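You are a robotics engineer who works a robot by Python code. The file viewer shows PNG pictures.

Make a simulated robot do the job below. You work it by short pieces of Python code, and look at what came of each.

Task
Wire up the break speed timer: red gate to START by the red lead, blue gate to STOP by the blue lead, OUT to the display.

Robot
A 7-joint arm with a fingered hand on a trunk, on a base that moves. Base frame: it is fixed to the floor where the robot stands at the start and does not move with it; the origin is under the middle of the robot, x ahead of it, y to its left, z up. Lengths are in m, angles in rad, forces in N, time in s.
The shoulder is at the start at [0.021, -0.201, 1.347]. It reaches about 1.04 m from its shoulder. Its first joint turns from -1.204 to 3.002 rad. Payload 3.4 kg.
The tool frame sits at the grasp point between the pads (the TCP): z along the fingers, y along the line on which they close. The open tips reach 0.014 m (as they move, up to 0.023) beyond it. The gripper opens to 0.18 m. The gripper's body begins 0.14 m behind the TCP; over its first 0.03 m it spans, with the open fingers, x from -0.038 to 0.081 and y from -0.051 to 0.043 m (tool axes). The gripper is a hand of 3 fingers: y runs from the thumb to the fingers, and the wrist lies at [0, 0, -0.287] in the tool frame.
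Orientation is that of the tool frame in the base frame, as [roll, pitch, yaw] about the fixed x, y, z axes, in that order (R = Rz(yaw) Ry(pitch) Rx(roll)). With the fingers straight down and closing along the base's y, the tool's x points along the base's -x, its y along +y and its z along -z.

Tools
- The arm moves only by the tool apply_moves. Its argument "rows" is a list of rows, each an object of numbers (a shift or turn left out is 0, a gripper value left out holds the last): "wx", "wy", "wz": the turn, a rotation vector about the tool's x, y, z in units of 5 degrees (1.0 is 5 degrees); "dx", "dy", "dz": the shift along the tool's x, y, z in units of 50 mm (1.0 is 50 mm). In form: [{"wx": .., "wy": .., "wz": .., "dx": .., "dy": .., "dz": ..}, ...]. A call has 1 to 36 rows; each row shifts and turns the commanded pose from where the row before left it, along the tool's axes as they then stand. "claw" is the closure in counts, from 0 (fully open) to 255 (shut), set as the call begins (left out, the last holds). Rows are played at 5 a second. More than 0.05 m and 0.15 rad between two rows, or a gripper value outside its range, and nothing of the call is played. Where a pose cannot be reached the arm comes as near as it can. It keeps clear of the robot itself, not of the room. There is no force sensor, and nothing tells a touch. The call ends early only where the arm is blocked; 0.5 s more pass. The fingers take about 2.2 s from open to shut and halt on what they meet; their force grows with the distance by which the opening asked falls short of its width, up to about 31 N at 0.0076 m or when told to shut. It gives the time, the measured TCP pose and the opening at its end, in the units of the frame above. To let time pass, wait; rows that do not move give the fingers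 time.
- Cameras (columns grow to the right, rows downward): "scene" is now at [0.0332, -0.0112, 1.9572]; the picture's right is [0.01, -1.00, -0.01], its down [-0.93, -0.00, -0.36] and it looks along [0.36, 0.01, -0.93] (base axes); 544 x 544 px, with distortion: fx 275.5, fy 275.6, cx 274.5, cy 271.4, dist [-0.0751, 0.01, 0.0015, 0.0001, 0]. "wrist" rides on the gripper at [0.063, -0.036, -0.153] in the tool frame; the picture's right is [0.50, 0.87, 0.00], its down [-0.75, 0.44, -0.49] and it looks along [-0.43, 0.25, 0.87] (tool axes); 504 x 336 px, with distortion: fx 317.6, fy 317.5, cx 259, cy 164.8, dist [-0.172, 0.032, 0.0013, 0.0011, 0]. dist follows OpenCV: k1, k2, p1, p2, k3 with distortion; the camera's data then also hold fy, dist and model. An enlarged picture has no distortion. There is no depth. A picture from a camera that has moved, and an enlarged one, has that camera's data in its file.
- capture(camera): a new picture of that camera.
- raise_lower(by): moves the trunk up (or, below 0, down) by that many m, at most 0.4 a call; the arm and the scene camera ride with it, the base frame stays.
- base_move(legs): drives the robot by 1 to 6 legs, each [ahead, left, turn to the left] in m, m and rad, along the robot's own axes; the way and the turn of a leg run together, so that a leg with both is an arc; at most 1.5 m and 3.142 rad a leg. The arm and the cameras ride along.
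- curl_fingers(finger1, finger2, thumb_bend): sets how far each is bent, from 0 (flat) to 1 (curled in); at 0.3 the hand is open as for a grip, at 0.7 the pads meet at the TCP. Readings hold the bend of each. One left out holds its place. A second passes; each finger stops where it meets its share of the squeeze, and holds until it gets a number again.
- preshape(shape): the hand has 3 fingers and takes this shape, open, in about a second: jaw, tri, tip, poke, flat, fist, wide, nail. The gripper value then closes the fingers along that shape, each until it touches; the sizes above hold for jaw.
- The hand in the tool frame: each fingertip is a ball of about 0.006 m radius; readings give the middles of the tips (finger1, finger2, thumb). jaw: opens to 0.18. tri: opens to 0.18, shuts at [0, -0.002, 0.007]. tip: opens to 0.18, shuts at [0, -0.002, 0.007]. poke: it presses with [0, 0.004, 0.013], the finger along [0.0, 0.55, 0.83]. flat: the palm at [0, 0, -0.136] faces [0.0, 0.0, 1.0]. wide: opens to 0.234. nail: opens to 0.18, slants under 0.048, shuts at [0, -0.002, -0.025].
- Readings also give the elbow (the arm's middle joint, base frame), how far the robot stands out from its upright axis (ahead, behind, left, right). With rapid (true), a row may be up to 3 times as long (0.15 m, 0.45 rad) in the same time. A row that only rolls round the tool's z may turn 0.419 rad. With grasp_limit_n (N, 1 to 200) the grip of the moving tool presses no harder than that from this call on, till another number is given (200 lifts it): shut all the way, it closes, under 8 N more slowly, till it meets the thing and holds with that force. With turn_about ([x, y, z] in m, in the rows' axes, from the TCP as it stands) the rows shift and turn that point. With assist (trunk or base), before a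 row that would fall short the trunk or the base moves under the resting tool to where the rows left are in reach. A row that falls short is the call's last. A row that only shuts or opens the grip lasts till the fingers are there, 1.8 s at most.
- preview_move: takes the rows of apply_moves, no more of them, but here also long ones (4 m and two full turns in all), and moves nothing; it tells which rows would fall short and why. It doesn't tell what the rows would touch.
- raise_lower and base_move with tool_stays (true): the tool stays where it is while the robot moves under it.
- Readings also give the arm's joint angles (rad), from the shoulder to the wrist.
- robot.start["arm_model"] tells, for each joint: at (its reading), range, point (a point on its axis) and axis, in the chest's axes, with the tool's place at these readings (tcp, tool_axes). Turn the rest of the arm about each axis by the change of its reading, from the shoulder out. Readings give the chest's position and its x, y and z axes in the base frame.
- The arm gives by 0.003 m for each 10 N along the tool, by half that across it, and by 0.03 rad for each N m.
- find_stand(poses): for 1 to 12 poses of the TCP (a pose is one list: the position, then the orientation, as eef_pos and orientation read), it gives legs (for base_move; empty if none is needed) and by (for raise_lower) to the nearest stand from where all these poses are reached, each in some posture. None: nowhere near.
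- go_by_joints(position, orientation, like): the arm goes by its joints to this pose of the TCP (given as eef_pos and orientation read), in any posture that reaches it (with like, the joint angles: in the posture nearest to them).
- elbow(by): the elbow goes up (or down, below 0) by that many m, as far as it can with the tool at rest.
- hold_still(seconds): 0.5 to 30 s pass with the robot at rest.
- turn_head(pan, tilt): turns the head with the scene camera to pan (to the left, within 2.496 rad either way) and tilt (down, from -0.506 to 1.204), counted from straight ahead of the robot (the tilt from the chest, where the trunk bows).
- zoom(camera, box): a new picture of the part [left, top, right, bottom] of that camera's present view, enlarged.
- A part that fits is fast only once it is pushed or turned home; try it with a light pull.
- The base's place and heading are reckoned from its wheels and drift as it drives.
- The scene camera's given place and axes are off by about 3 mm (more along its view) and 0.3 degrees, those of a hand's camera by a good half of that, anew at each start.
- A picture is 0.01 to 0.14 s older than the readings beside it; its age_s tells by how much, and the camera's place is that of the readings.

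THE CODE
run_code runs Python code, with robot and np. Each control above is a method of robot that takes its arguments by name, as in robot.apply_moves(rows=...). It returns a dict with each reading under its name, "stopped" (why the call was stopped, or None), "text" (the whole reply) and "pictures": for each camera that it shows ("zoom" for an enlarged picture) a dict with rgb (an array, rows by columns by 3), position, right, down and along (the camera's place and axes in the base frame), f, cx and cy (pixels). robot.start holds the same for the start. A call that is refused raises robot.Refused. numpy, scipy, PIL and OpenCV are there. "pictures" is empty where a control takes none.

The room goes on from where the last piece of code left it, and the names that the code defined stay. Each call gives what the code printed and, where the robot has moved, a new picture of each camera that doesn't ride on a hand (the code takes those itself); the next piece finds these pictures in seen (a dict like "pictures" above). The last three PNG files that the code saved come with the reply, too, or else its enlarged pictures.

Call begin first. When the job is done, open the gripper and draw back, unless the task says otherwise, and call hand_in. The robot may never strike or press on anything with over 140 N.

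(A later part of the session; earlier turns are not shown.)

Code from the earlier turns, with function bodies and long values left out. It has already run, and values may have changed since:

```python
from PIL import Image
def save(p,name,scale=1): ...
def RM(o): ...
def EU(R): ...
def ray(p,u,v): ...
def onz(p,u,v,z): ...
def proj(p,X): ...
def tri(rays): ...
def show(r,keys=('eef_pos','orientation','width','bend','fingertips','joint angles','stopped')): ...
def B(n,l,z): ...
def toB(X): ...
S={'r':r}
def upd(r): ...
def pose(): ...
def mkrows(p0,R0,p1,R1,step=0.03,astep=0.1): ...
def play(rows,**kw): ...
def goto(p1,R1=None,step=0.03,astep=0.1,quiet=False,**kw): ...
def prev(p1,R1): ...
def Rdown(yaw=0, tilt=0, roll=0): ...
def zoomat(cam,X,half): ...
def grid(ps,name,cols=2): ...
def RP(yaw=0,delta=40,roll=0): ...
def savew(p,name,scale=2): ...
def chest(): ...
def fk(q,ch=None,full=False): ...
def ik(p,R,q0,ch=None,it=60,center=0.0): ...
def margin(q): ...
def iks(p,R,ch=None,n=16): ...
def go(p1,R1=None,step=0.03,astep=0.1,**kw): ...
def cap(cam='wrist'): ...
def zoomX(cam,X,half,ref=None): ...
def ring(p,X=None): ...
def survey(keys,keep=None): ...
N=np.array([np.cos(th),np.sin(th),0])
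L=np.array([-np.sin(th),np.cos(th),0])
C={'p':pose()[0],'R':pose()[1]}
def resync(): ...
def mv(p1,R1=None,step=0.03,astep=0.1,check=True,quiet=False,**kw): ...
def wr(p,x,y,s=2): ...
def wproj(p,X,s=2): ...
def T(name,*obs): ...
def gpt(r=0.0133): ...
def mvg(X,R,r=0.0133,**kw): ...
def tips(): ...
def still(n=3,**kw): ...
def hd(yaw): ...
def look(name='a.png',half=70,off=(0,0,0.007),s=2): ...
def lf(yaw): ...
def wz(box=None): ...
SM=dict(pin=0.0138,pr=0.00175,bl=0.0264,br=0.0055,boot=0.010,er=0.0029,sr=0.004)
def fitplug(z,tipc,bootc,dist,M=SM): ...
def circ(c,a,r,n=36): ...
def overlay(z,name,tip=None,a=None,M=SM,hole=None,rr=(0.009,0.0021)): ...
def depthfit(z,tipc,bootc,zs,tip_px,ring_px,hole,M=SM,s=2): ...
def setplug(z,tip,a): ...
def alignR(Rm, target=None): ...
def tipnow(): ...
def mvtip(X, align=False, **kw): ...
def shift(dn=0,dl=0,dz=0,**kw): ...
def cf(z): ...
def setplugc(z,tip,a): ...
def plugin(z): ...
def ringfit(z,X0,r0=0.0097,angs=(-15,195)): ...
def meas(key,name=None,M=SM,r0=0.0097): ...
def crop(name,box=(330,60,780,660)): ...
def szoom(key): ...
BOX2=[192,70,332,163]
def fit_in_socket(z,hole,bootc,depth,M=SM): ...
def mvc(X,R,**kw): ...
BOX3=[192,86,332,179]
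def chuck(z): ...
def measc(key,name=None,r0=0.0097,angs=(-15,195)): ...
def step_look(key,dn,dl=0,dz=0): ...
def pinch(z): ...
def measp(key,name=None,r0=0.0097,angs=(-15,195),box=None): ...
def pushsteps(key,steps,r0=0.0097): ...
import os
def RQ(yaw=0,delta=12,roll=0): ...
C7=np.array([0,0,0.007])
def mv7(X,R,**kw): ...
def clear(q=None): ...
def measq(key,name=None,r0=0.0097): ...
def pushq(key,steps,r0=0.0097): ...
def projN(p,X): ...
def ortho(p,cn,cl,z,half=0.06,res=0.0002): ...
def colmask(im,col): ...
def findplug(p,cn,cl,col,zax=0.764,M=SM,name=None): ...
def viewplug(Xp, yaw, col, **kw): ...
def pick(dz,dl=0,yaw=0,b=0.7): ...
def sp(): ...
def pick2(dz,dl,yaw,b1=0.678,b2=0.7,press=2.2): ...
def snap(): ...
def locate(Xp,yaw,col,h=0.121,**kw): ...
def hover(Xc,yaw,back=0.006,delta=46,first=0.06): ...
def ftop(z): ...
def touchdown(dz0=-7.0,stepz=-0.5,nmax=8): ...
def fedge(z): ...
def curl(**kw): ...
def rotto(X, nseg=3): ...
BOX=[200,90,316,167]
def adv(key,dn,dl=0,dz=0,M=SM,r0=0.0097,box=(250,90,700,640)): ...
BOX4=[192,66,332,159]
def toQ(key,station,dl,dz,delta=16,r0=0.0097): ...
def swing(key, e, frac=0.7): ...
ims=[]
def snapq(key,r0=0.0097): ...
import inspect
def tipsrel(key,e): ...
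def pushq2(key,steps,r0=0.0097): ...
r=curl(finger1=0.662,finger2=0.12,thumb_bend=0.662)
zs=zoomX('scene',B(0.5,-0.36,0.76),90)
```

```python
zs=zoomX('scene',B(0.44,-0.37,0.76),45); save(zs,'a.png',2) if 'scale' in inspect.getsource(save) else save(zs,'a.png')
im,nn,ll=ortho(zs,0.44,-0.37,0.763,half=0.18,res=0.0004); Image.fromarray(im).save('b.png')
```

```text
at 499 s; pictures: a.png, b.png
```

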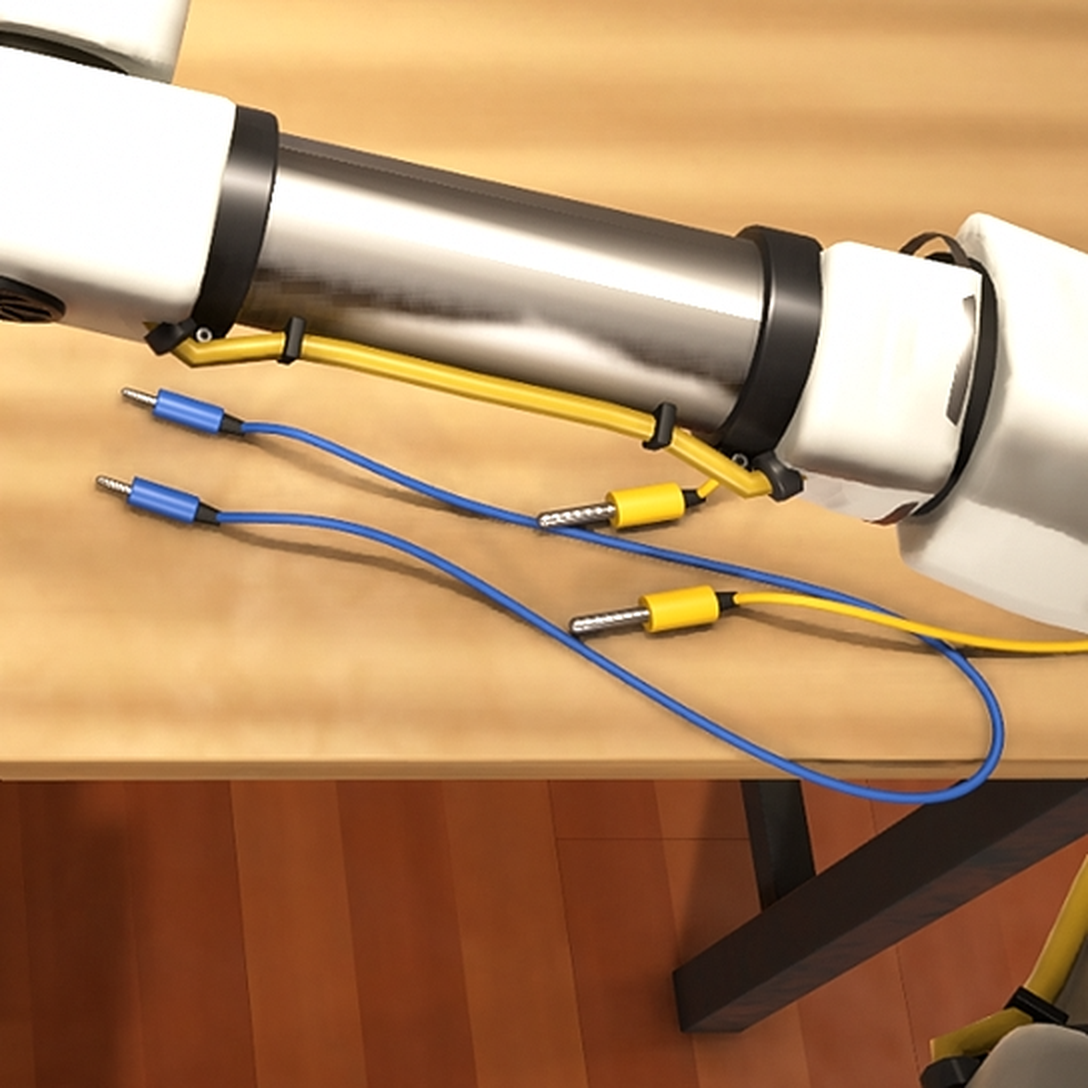

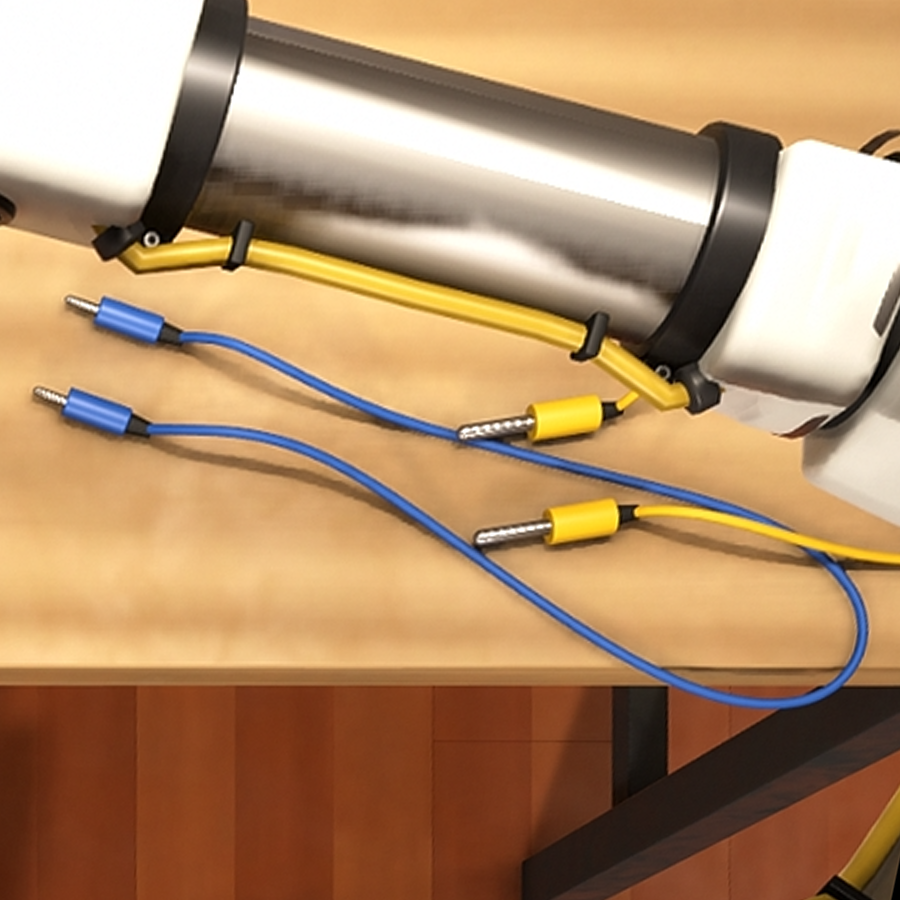

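```python
Xc,yaw=locate(B(0.4556,-0.229,0.764),72,'blue'); print(toB(Xc),yaw,clear())
```

```text
at [ 0.4639 -0.1941  0.8908] err mm [-2.3  2.2 -1.2] ang [0.23 0.33 0.02] q [ 1.07  0.98 -1.46  2.15  1.17 -1.38 -1.12] w 0.0115
centre [ 0.4496 -0.2211] yaw 71.1 len 0.0273 wid 0.0108
[ 0.4496 -0.2211  0.764 ] 71.10767464874323 {'block': array([ 0.394, -0.187,  1.181]), 'ax6': array([ 0.93, -0.38, -0.01]), 'wrist': array([ 0.455, -0.212,  1.18 ]), 'fore': array([ 0.303, -0.409,  1.207]), 'elbow': array([ 0.234, -0.501,  1.233])}
at 502 s; pictures: scene, b.png, a.png
```

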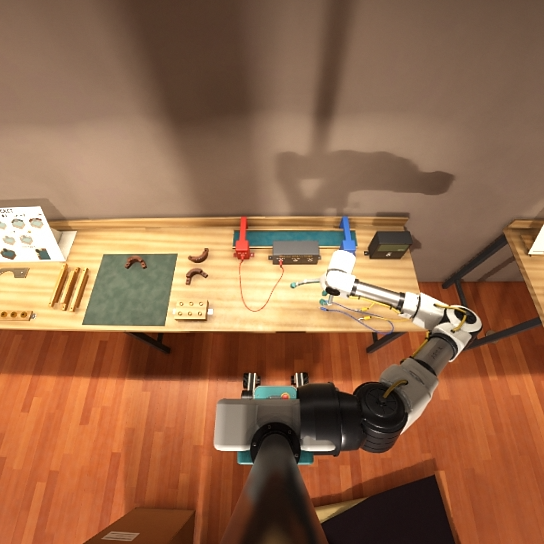

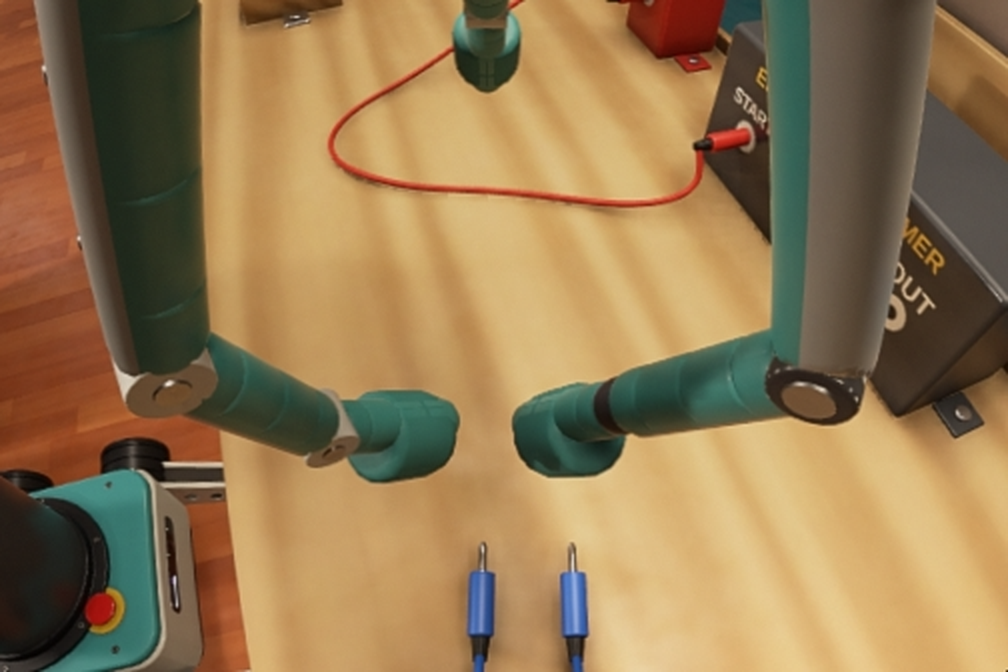

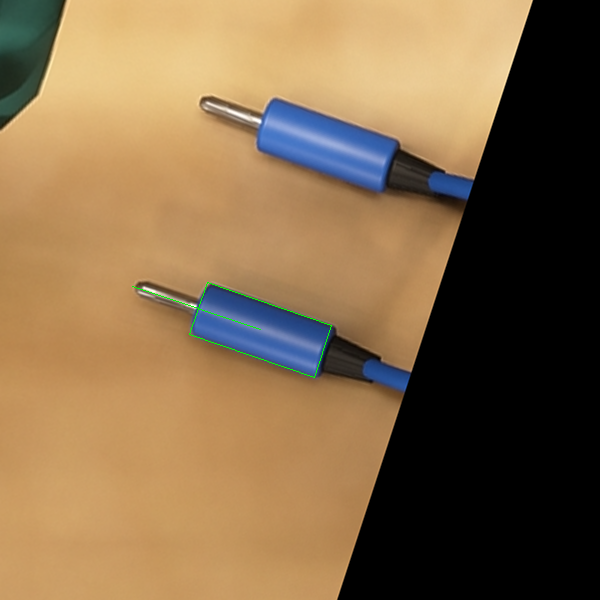

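```python
G,R,z=hover(Xc,yaw,back=0.006,delta=48,first=0.05); print(ftop(z),clear())
```

```text
at [ 0.4471 -0.2261  0.8289] err mm [-2.1  1.8  1.2] ang [ 0.14  0.17 -0.39] q [ 0.75  1.28 -1.4   2.    1.67 -0.51 -1.91] w 0.0115
at [ 0.4459 -0.225   0.7991] err mm [-3.4  2.9 -0.6] ang [ 0.19  0.27 -0.15] q [ 0.74  1.24 -1.44  1.93  1.7  -0.47 -1.96] w 0.0115
at [ 0.4446 -0.2255  0.7878] err mm [-4.7  2.4  0.1] ang [ 0.2   0.34 -0.23] q [ 0.73  1.22 -1.44  1.91  1.71 -0.46 -1.99] w 0.0115
[[ 0.4315 -0.2216  0.7773]
 [ 0.4732 -0.1436  0.8731]
 [ 0.4567 -0.2311  0.7775]]
[21.0142 19.9466] {'block': array([ 0.36 , -0.353,  1.04 ]), 'ax6': array([ 0.36, -0.76, -0.54]), 'wrist': array([ 0.384, -0.404,  1.004]), 'fore': array([ 0.215, -0.505,  1.159]), 'elbow': array([ 0.132, -0.552,  1.23 ])}
at 507 s; pictures: scene, a.png
```

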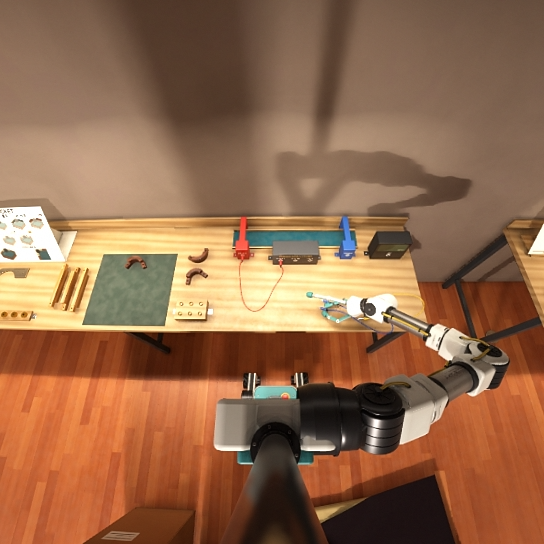

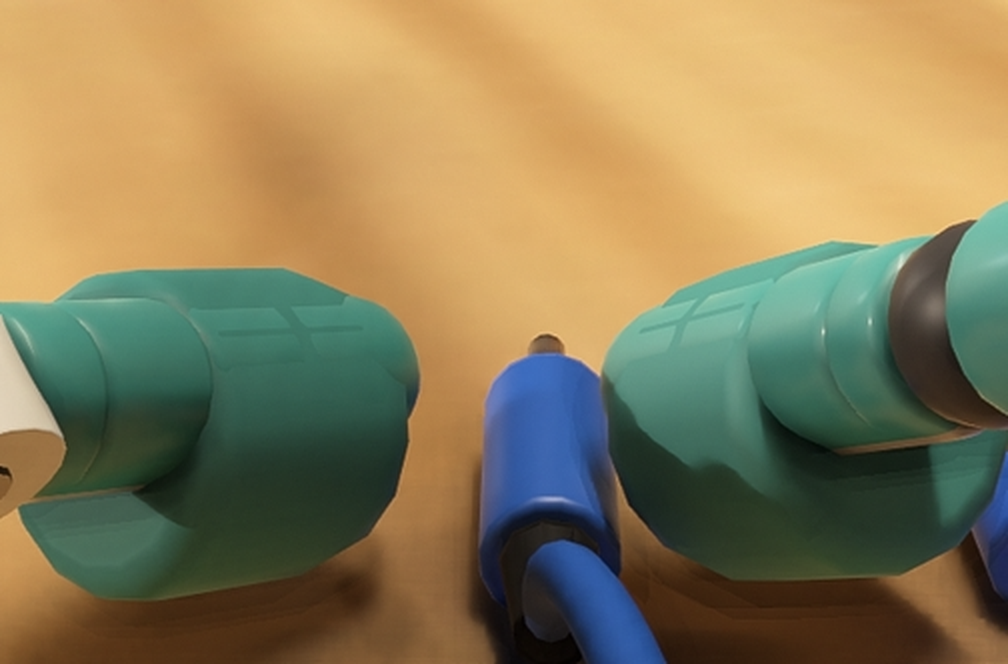

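```python
def shy(yaw,fw=0,rt=0,dz=0,**kw):
    c,s=np.cos(np.radians(yaw)),np.sin(np.radians(yaw))
    return shift(fw*c+rt*s,fw*s-rt*c,dz,**kw)
def snapf():
    z=wz(BOX3); savew(z,'t.png'); ims.append(crop('t.png',(290,150,740,650))); os.remove('t.png'); f=ftop(z)
    print('  cmd z',round(C['p'][2],4),'tips z',tips()[[0,2],2].round(4),'ftop',f.round(2),S['r']['fingertips'],sp(),S['r']['bend']); return f
ims=[]
shy(yaw,0,3.1,0); upd(robot.hold_still(seconds=0.5)); f0=snapf()
shy(yaw,0,0,-5); snapf()
grid(ims,'a.png',len(ims))
```

```text
at [ 0.4494 -0.2278  0.7868] err mm [-2.8  1.1 -0.9] ang [ 0.21  0.42 -0.26] q [ 0.73  1.22 -1.44  1.9   1.72 -0.47 -2.  ] w 0.0115
  cmd z 0.7877 tips z [0.7769 0.7771] ftop [21.01 19.95] [[0.0129, 0.0082, 0.0073], [-0.1056, 0.061, -0.0055], [-0.0002, -0.0153, 0.0065]] 26.9 [0.66, 0.12, 0.66]
at [ 0.4505 -0.2276  0.7811] err mm [-1.7  1.2 -1.6] ang [ 0.19  0.27 -0.09] q [ 0.73  1.21 -1.44  1.88  1.72 -0.47 -2.01] w 0.0115
  cmd z 0.7827 tips z [0.771  0.7712] ftop [21.01 19.95] [[0.0129, 0.0082, 0.0073], [-0.1056, 0.061, -0.0055], [-0.0002, -0.0153, 0.0065]] 26.9 [0.66, 0.12, 0.66]
at 509 s; pictures: scene, a.png
```

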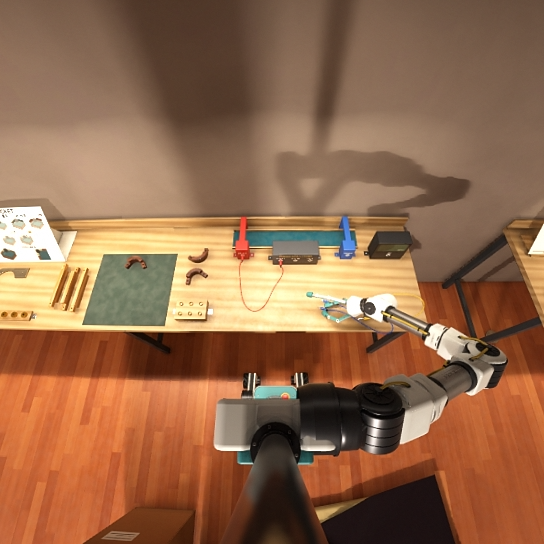

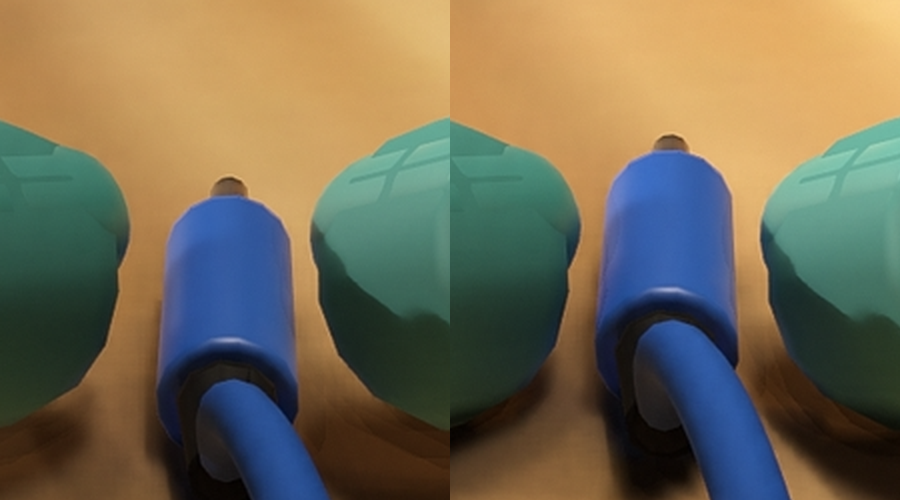

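```python
def touchdown(yaw,f0,first=3.0,thr=0.35,zmin=0.7745):
    global ims
    ims=[]; shy(yaw,0,0,-first,quiet=True); f=snapf()
    while (np.abs(f-f0)<thr).any() and C['p'][2]>zmin:
        shy(yaw,0,0,-0.7,quiet=True); f=snapf()
    grid(ims[-4:],'a.png',min(4,len(ims))); print('give',(f-f0).round(2)); return f
f=touchdown(yaw,f0)
```

```text
cmd z 0.7797 tips z [0.769  0.7692] ftop [21.01 19.95] [[0.0129, 0.0082, 0.0073], [-0.1056, 0.061, -0.0055], [-0.0002, -0.0153, 0.0065]] 26.9 [0.66, 0.12, 0.66]
  cmd z 0.779 tips z [0.7687 0.7689] ftop [21.01 19.95] [[0.0129, 0.0082, 0.0073], [-0.1056, 0.061, -0.0055], [-0.0002, -0.0153, 0.0065]] 26.9 [0.66, 0.12, 0.66]
  cmd z 0.7783 tips z [0.7687 0.7689] ftop [21.02 19.81] [[0.0129, 0.0082, 0.0073], [-0.1056, 0.061, -0.0055], [-0.0002, -0.0153, 0.0065]] 26.9 [0.66, 0.12, 0.66]
  cmd z 0.7776 tips z [0.7687 0.7673] ftop [21.01 20.03] [[0.0129, 0.0082, 0.0073], [-0.1056, 0.061, -0.0055], [0.0004, -0.016, 0.0078]] 27.2 [0.66, 0.12, 0.65]
  cmd z 0.7769 tips z [0.7691 0.7679] ftop [21.01 20.14] [[0.0129, 0.0082, 0.0073], [-0.1056, 0.061, -0.0055], [-0.0002, -0.0148, 0.0086]] 26.5 [0.66, 0.12, 0.67]
  cmd z 0.7762 tips z [0.7684 0.7681] ftop [21.01 19.51] [[0.0129, 0.0082, 0.0073], [-0.1056, 0.061, -0.0055], [0.0001, -0.0146, 0.0073]] 26.1 [0.66, 0.12, 0.66]
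  cmd z 0.7755 tips z [0.7686 0.7687] ftop [21.02 20.1 ] [[0.0129, 0.0082, 0.0073], [-0.1056, 0.061, -0.0055], [-0.0005, -0.0151, 0.007]] 26.9 [0.66, 0.12, 0.66]
  cmd z 0.7748 tips z [0.7677 0.7669] ftop [21.01 19.17] [[0.0129, 0.0082, 0.0073], [-0.1056, 0.061, -0.0055], [0.0003, -0.0128, 0.0089]] 24.5 [0.66, 0.12, 0.68]
  cmd z 0.7741 tips z [0.7672 0.7675] ftop [20.93 18.38] [[0.0129, 0.0082, 0.0073], [-0.1056, 0.061, -0.0055], [0.0004, -0.0126, 0.0074]] 24.3 [0.66, 0.12, 0.67]
give [-0.08 -1.57]
at 515 s; pictures: scene, a.png
```

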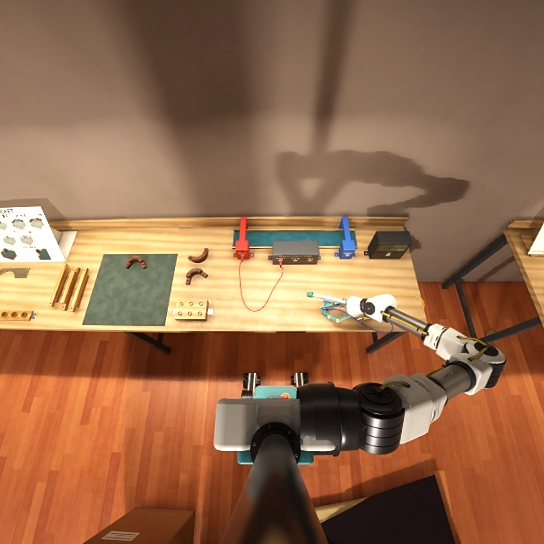

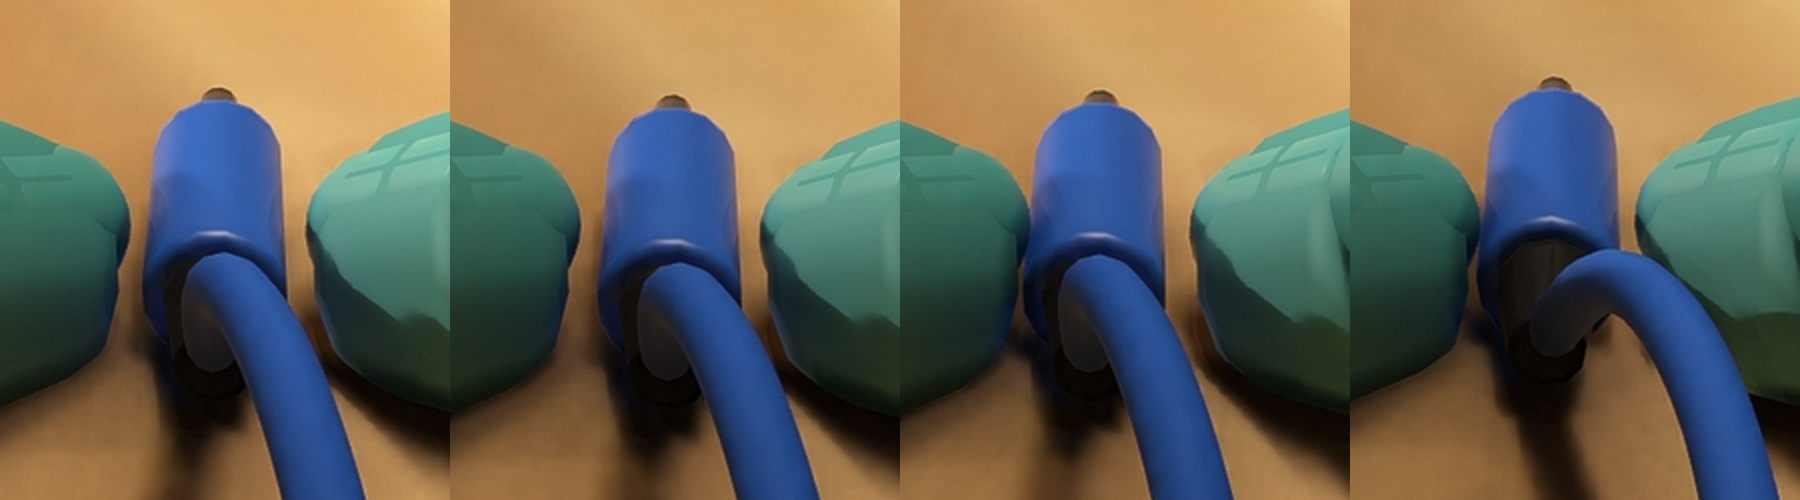

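```python
savew(cap(),'b.png')
ims=[]; shy(yaw,0,0,4); snapf(); shy(yaw,0,0,3); snapf(); grid(ims,'a.png',2)
savew(cap(),'c.png')
```

```text
at [ 0.4492 -0.2264  0.7785] err mm [-3.   2.5  0.4] ang [ 0.2   0.34 -0.06] q [ 0.72  1.2  -1.44  1.88  1.72 -0.46 -2.01] w 0.0117
  cmd z 0.7781 tips z [0.7684 0.7681] ftop [22.69 19.75] [[0.0129, 0.0082, 0.0073], [-0.1056, 0.061, -0.0055], [-0.0007, -0.0141, 0.0081]] 26.1 [0.66, 0.12, 0.67]
at [ 0.4501 -0.2267  0.7811] err mm [-2.1  2.2  0. ] ang [ 0.17  0.39 -0.06] q [ 0.72  1.21 -1.43  1.88  1.72 -0.47 -2.01] w 0.0109
  cmd z 0.7811 tips z [0.771  0.7703] ftop [21.6  19.86] [[0.0129, 0.0082, 0.0073], [-0.1056, 0.061, -0.0055], [-0.0008, -0.0155, 0.0081]] 27.4 [0.66, 0.12, 0.67]
at 517 s; pictures: scene, b.png, a.png, c.png
```

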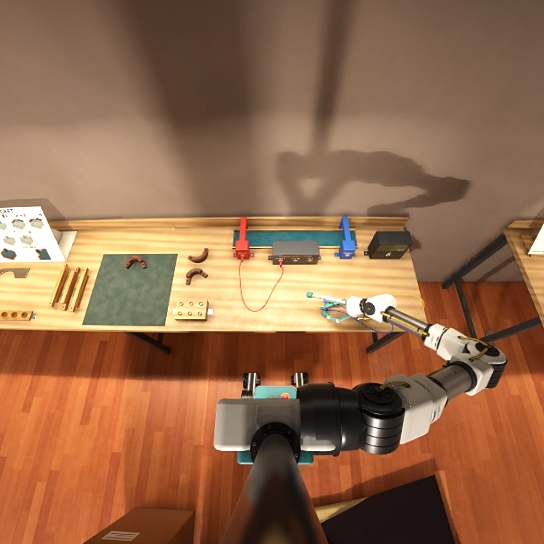

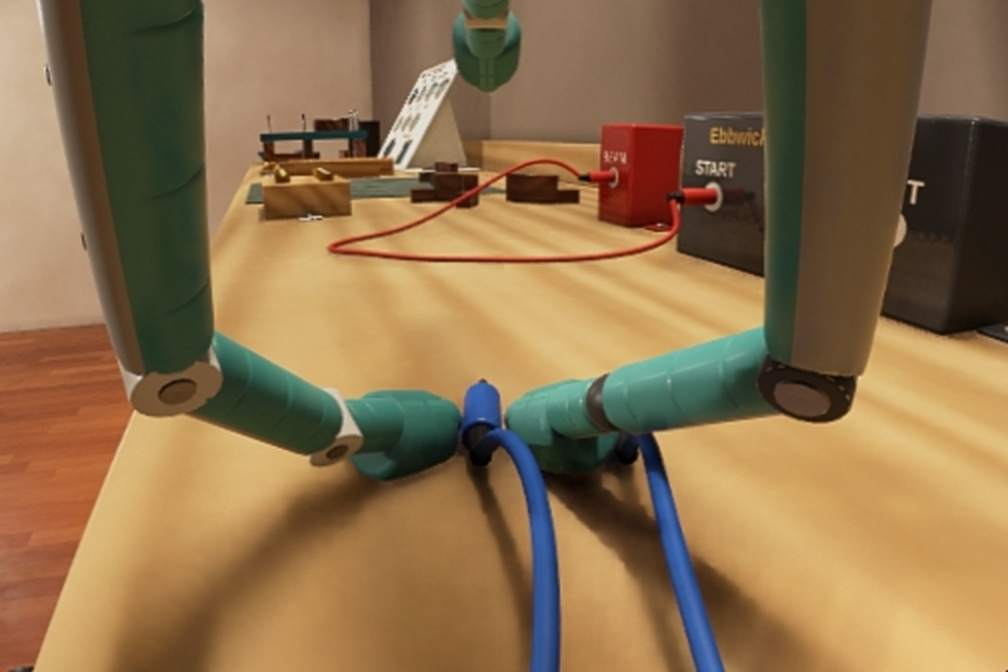

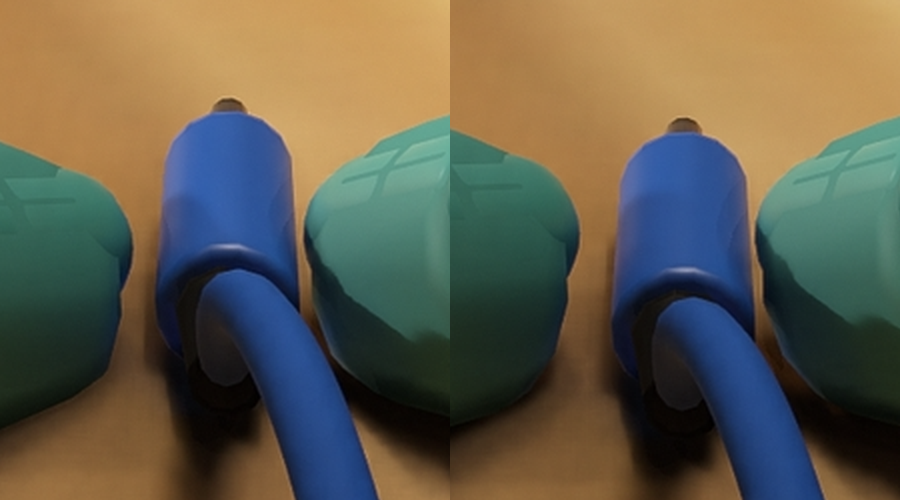

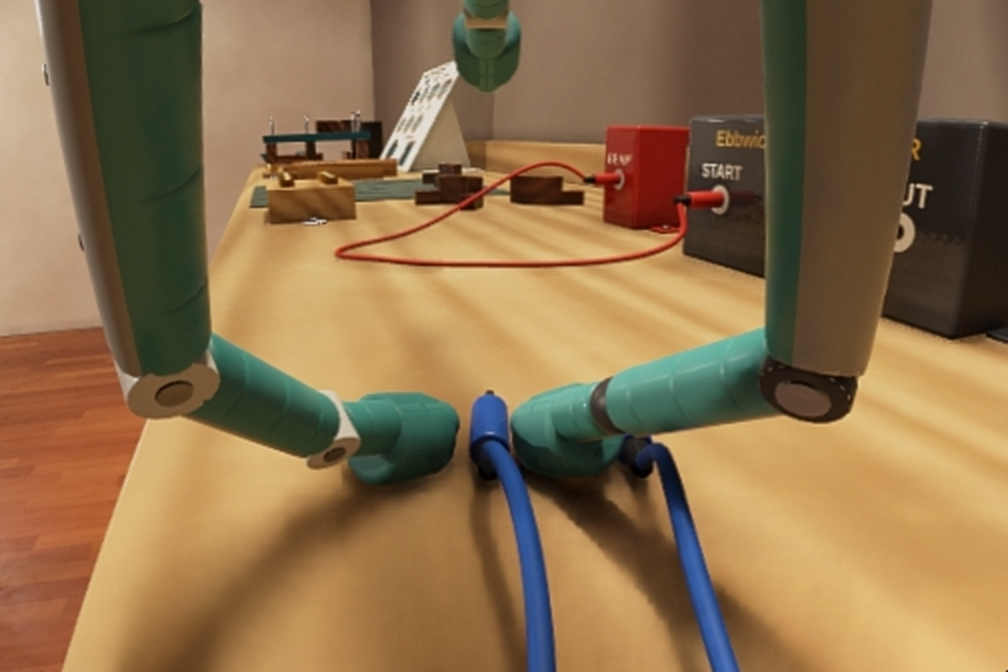

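```python
shy(yaw,0,0,6); r=curl(finger1=0.642,thumb_bend=0.642); r=curl(finger1=0.662,thumb_bend=0.662)
BOXR=[140,66,332,194]
def snapr():
    z=wz(BOXR); savew(z,'t.png',1.5); ims.append(np.asarray(Image.open('t.png')).copy()); os.remove('t.png'); f=ftop(wz(BOX3))
    print('  cmd z',round(C['p'][2],4),'tips z',tips()[[0,2],2].round(4),'ftop',f.round(2),S['r']['fingertips'],sp(),S['r']['bend']); return f
ims=[]; f0=snapr(); shy(yaw,0,0,-6); snapr(); shy(yaw,0,0,-2); snapr(); shy(yaw,0,0,-1); snapr(); grid(ims,'a.png',2)
```

```text
at [ 0.4503 -0.2263  0.7873] err mm [-1.9  2.6  0.2] ang [ 0.2   0.34 -0.06] q [ 0.72  1.22 -1.43  1.9   1.71 -0.47 -1.99] w 0.0109
  cmd z 0.7871 tips z [0.7778 0.7762] ftop [21.6  20.26] [[0.0121, 0.0081, 0.007], [-0.1056, 0.061, -0.0055], [0.0004, -0.0155, 0.0074]] 26.3 [0.66, 0.12, 0.65]
at [ 0.4479 -0.2267  0.7814] err mm [-4.3  2.2  0.3] ang [ 0.34  0.3  -0.16] q [ 0.72  1.21 -1.43  1.88  1.72 -0.47 -2.01] w 0.0119
  cmd z 0.7811 tips z [0.772  0.7704] ftop [21.59 20.26] [[0.0121, 0.0081, 0.007], [-0.1056, 0.061, -0.0055], [0.0004, -0.0155, 0.0074]] 26.3 [0.66, 0.12, 0.65]
at [ 0.4484 -0.226   0.7781] err mm [-3.9  2.9 -1. ] ang [ 0.22  0.22 -0.21] q [ 0.71  1.2  -1.43  1.88  1.72 -0.46 -2.01] w 0.0119
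  cmd z 0.7791 tips z [0.7687 0.7671] ftop [21.59 20.26] [[0.0121, 0.0081, 0.007], [-0.1056, 0.061, -0.0055], [0.0004, -0.0155, 0.0074]] 26.3 [0.66, 0.12, 0.65]
at [ 0.4485 -0.2262  0.7777] err mm [-3.7  2.7 -0.4] ang [ 0.22  0.22 -0.21] q [ 0.71  1.2  -1.43  1.88  1.72 -0.46 -2.02] w 0.0119
  cmd z 0.7781 tips z [0.7683 0.7667] ftop [21.59 20.26] [[0.0121, 0.0081, 0.007], [-0.1056, 0.061, -0.0055], [0.0004, -0.0155, 0.0074]] 26.3 [0.66, 0.12, 0.65]
at 521 s; pictures: scene, a.png
```

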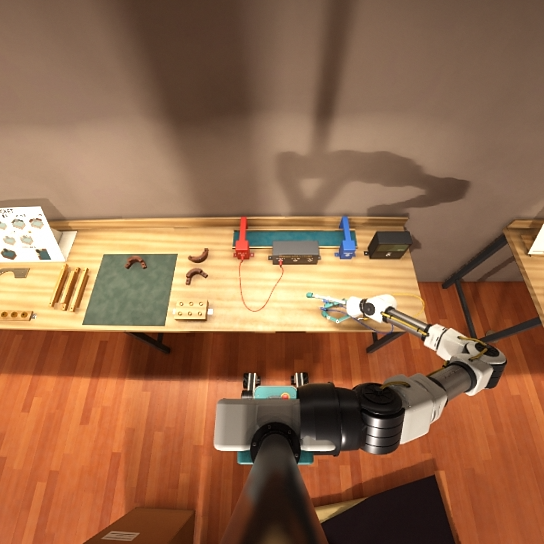

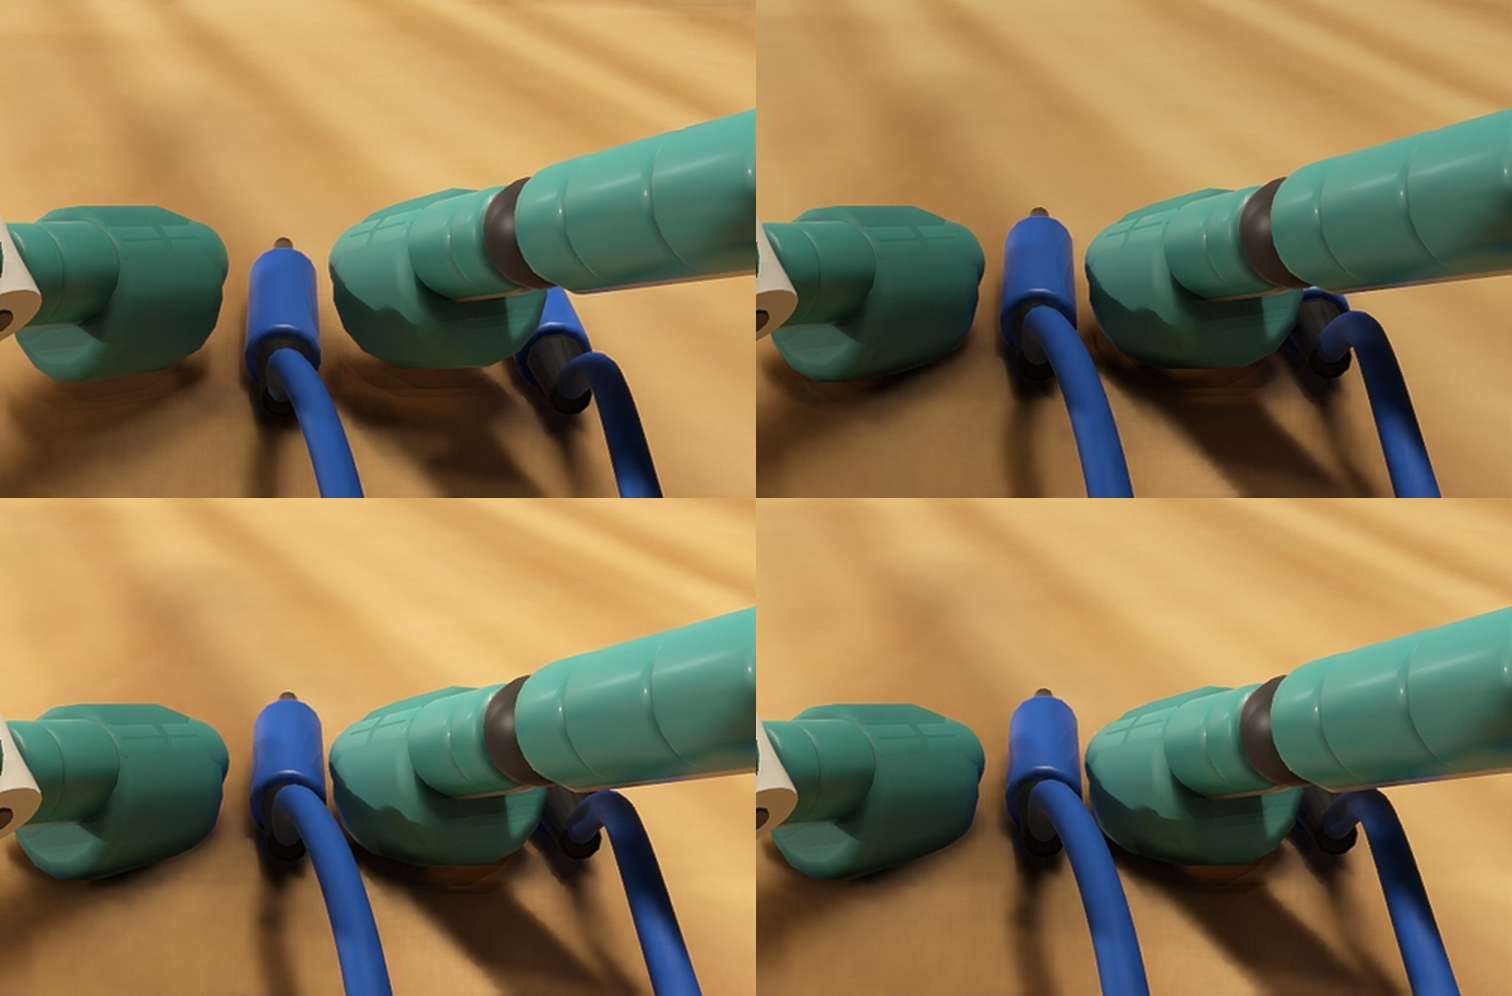

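```python
ims=[]; shy(yaw,0,1.3,0); f=snapf()
for i in range(3):
    shy(yaw,0,0,-0.7); f=snapf()
    if (np.abs(f-f0)>0.3).all(): break
grid(ims,'a.png',len(ims)); print(f-f0)
```

```text
at [ 0.4502 -0.2283  0.7792] err mm [-3.2  1.   1.1] ang [ 0.22  0.22 -0.21] q [ 0.71  1.2  -1.42  1.87  1.73 -0.47 -2.02] w 0.0111
  cmd z 0.7781 tips z [0.7698 0.7688] ftop [21.59 19.71] [[0.0121, 0.0081, 0.007], [-0.1056, 0.061, -0.0055], [-0.0009, -0.0153, 0.0077]] 26.8 [0.66, 0.12, 0.67]
at [ 0.4503 -0.2284  0.7789] err mm [-3.2  0.9  1.5] ang [ 0.22  0.22 -0.21] q [ 0.71  1.2  -1.42  1.87  1.73 -0.47 -2.03] w 0.0118
  cmd z 0.7774 tips z [0.7695 0.7676] ftop [21.59 20.34] [[0.0121, 0.0081, 0.007], [-0.1056, 0.061, -0.0055], [0.0003, -0.0158, 0.0077]] 26.7 [0.66, 0.12, 0.65]
at [ 0.4502 -0.2285  0.779 ] err mm [-3.2  0.8  2.3] ang [ 0.14  0.17 -0.33] q [ 0.71  1.2  -1.42  1.87  1.73 -0.47 -2.03] w 0.0118
  cmd z 0.7767 tips z [0.7695 0.7678] ftop [21.59 20.15] [[0.0121, 0.0081, 0.007], [-0.1056, 0.061, -0.0055], [0.0003, -0.0158, 0.0077]] 26.7 [0.66, 0.12, 0.65]
at [ 0.4512 -0.2306  0.7792] err mm [-2.2 -1.3  3.2] ang [ 0.15 -0.1  -0.37] q [ 0.71  1.2  -1.42  1.87  1.73 -0.47 -2.03] w 0.0098
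  cmd z 0.776 tips z [0.7697 0.7671] ftop [21.51 20.02] [[0.0121, 0.0081, 0.007], [-0.1056, 0.061, -0.0055], [0.0003, -0.0138, 0.0098]] 25.0 [0.66, 0.12, 0.69]
[-0.0913 -0.2422]
at 525 s; pictures: scene, a.png
```

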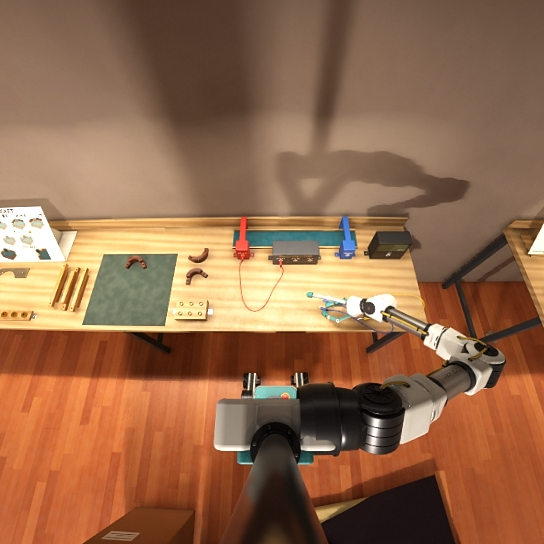

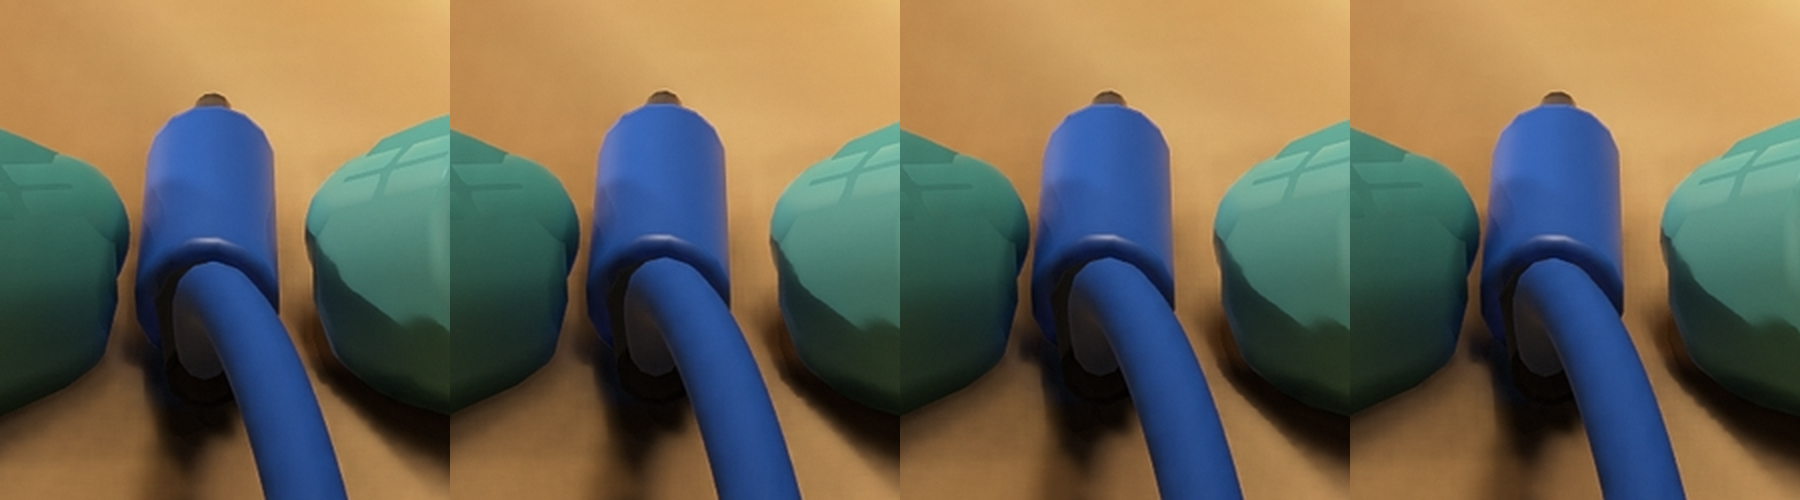

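```python
z=wz(BOX3); savew(z,'a.png')
for d in np.arange(0.196,0.214,0.002):
    t,a=fitplug(z,(497,252),(489,513),d); print(round(d,3),toB(t).round(4),np.degrees(np.arcsin(a[2])).round(1),np.degrees(np.arctan2(a@L,a@N)).round(1))
print(tips())
savew(wz(BOXR),'b.png')
```

```text
0.196 [ 0.4557 -0.2035  0.7669] -1.2 70.9
0.198 [ 0.4563 -0.2017  0.7661] -0.9 70.9
0.2 [ 0.4568 -0.2     0.7654] -0.6 70.9
0.202 [ 0.4574 -0.1982  0.7646] -0.3 70.9
0.204 [ 0.458  -0.1964  0.7639] 0.0 70.9
0.206 [ 0.4586 -0.1947  0.7631] 0.3 70.9
0.208 [ 0.4591 -0.1929  0.7623] 0.6 70.9
0.21 [ 0.4597 -0.1912  0.7616] 0.9 70.8
0.212 [ 0.4603 -0.1894  0.7608] 1.3 70.8
[[ 0.4388 -0.2263  0.7697]
 [ 0.4797 -0.1487  0.8652]
 [ 0.4628 -0.2333  0.7671]]
at 525 s; pictures: a.png, b.png
```

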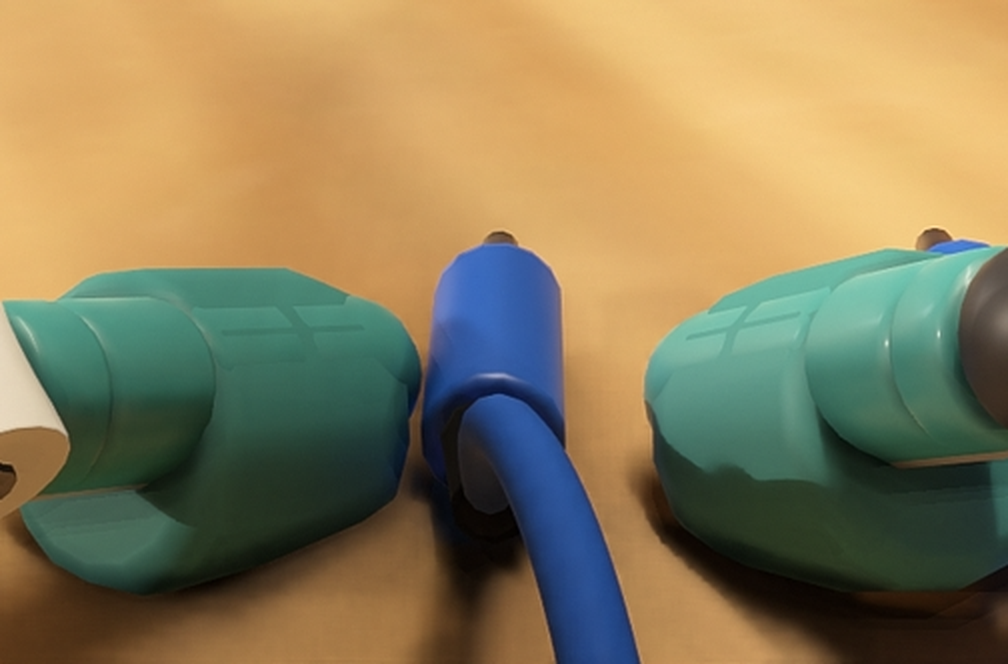

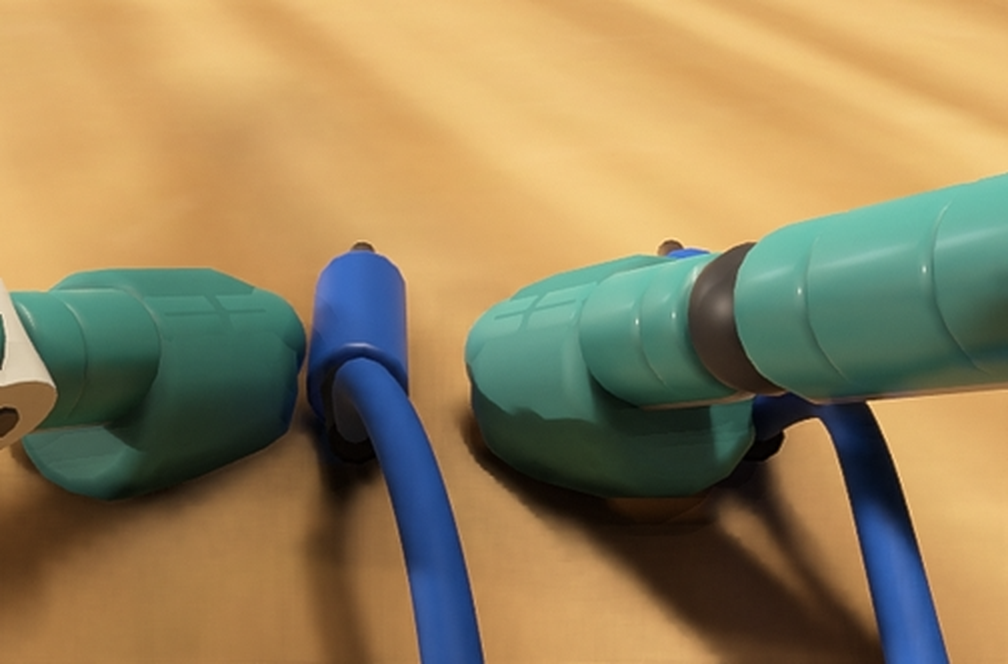

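```python
ims=[]; shy(yaw,0,0,3.5); snapr(); shy(yaw,0,-7,0); snapr(); shy(yaw,0,-7,0); snapr(); shy(yaw,0,-7,0); snapr(); grid(ims,'a.png',2)
```

```text
at [ 0.4498 -0.2284  0.7801] err mm [-3.6  0.9  0.6] ang [ 0.14  0.1  -0.25] q [ 0.71  1.2  -1.42  1.87  1.72 -0.47 -2.02] w 0.0138
  cmd z 0.7795 tips z [0.7696 0.7689] ftop [23.17 21.51] [[0.0138, 0.0073, 0.0067], [-0.1056, 0.061, -0.0055], [-0.0001, -0.016, 0.0079]] 27.2 [0.66, 0.12, 0.66]
at [ 0.4454 -0.2265  0.7806] err mm [-1.5  0.5  1.1] ang [ 0.05 -0.03 -0.41] q [ 0.71  1.21 -1.43  1.9   1.7  -0.46 -2.  ] w 0.0137
  cmd z 0.7795 tips z [0.7701 0.7676] ftop [21.68 22.24] [[0.0138, 0.0073, 0.0067], [-0.1056, 0.061, -0.0055], [0.0001, -0.0168, 0.0098]] 27.9 [0.66, 0.12, 0.68]
at [ 0.4402 -0.2242  0.7817] err mm [0.1 0.6 2.2] ang [ 0.05 -0.03 -0.41] q [ 0.7   1.22 -1.44  1.92  1.68 -0.44 -1.98] w 0.0138
  cmd z 0.7795 tips z [0.7712 0.7687] ftop [21.68 22.36] [[0.0138, 0.0073, 0.0067], [-0.1056, 0.061, -0.0055], [0.0001, -0.0168, 0.0098]] 27.9 [0.66, 0.12, 0.68]
at [ 0.4322 -0.221   0.7816] err mm [-1.3  1.5  2.1] ang [ 0.17  0.05 -0.36] q [ 0.69  1.23 -1.44  1.94  1.65 -0.43 -1.95] w 0.0139
  cmd z 0.7795 tips z [0.7711 0.7686] ftop [21.68 22.39] [[0.0138, 0.0073, 0.0067], [-0.1056, 0.061, -0.0055], [0.0001, -0.0168, 0.0098]] 27.9 [0.66, 0.12, 0.68]
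at 528 s; pictures: scene, a.png
```

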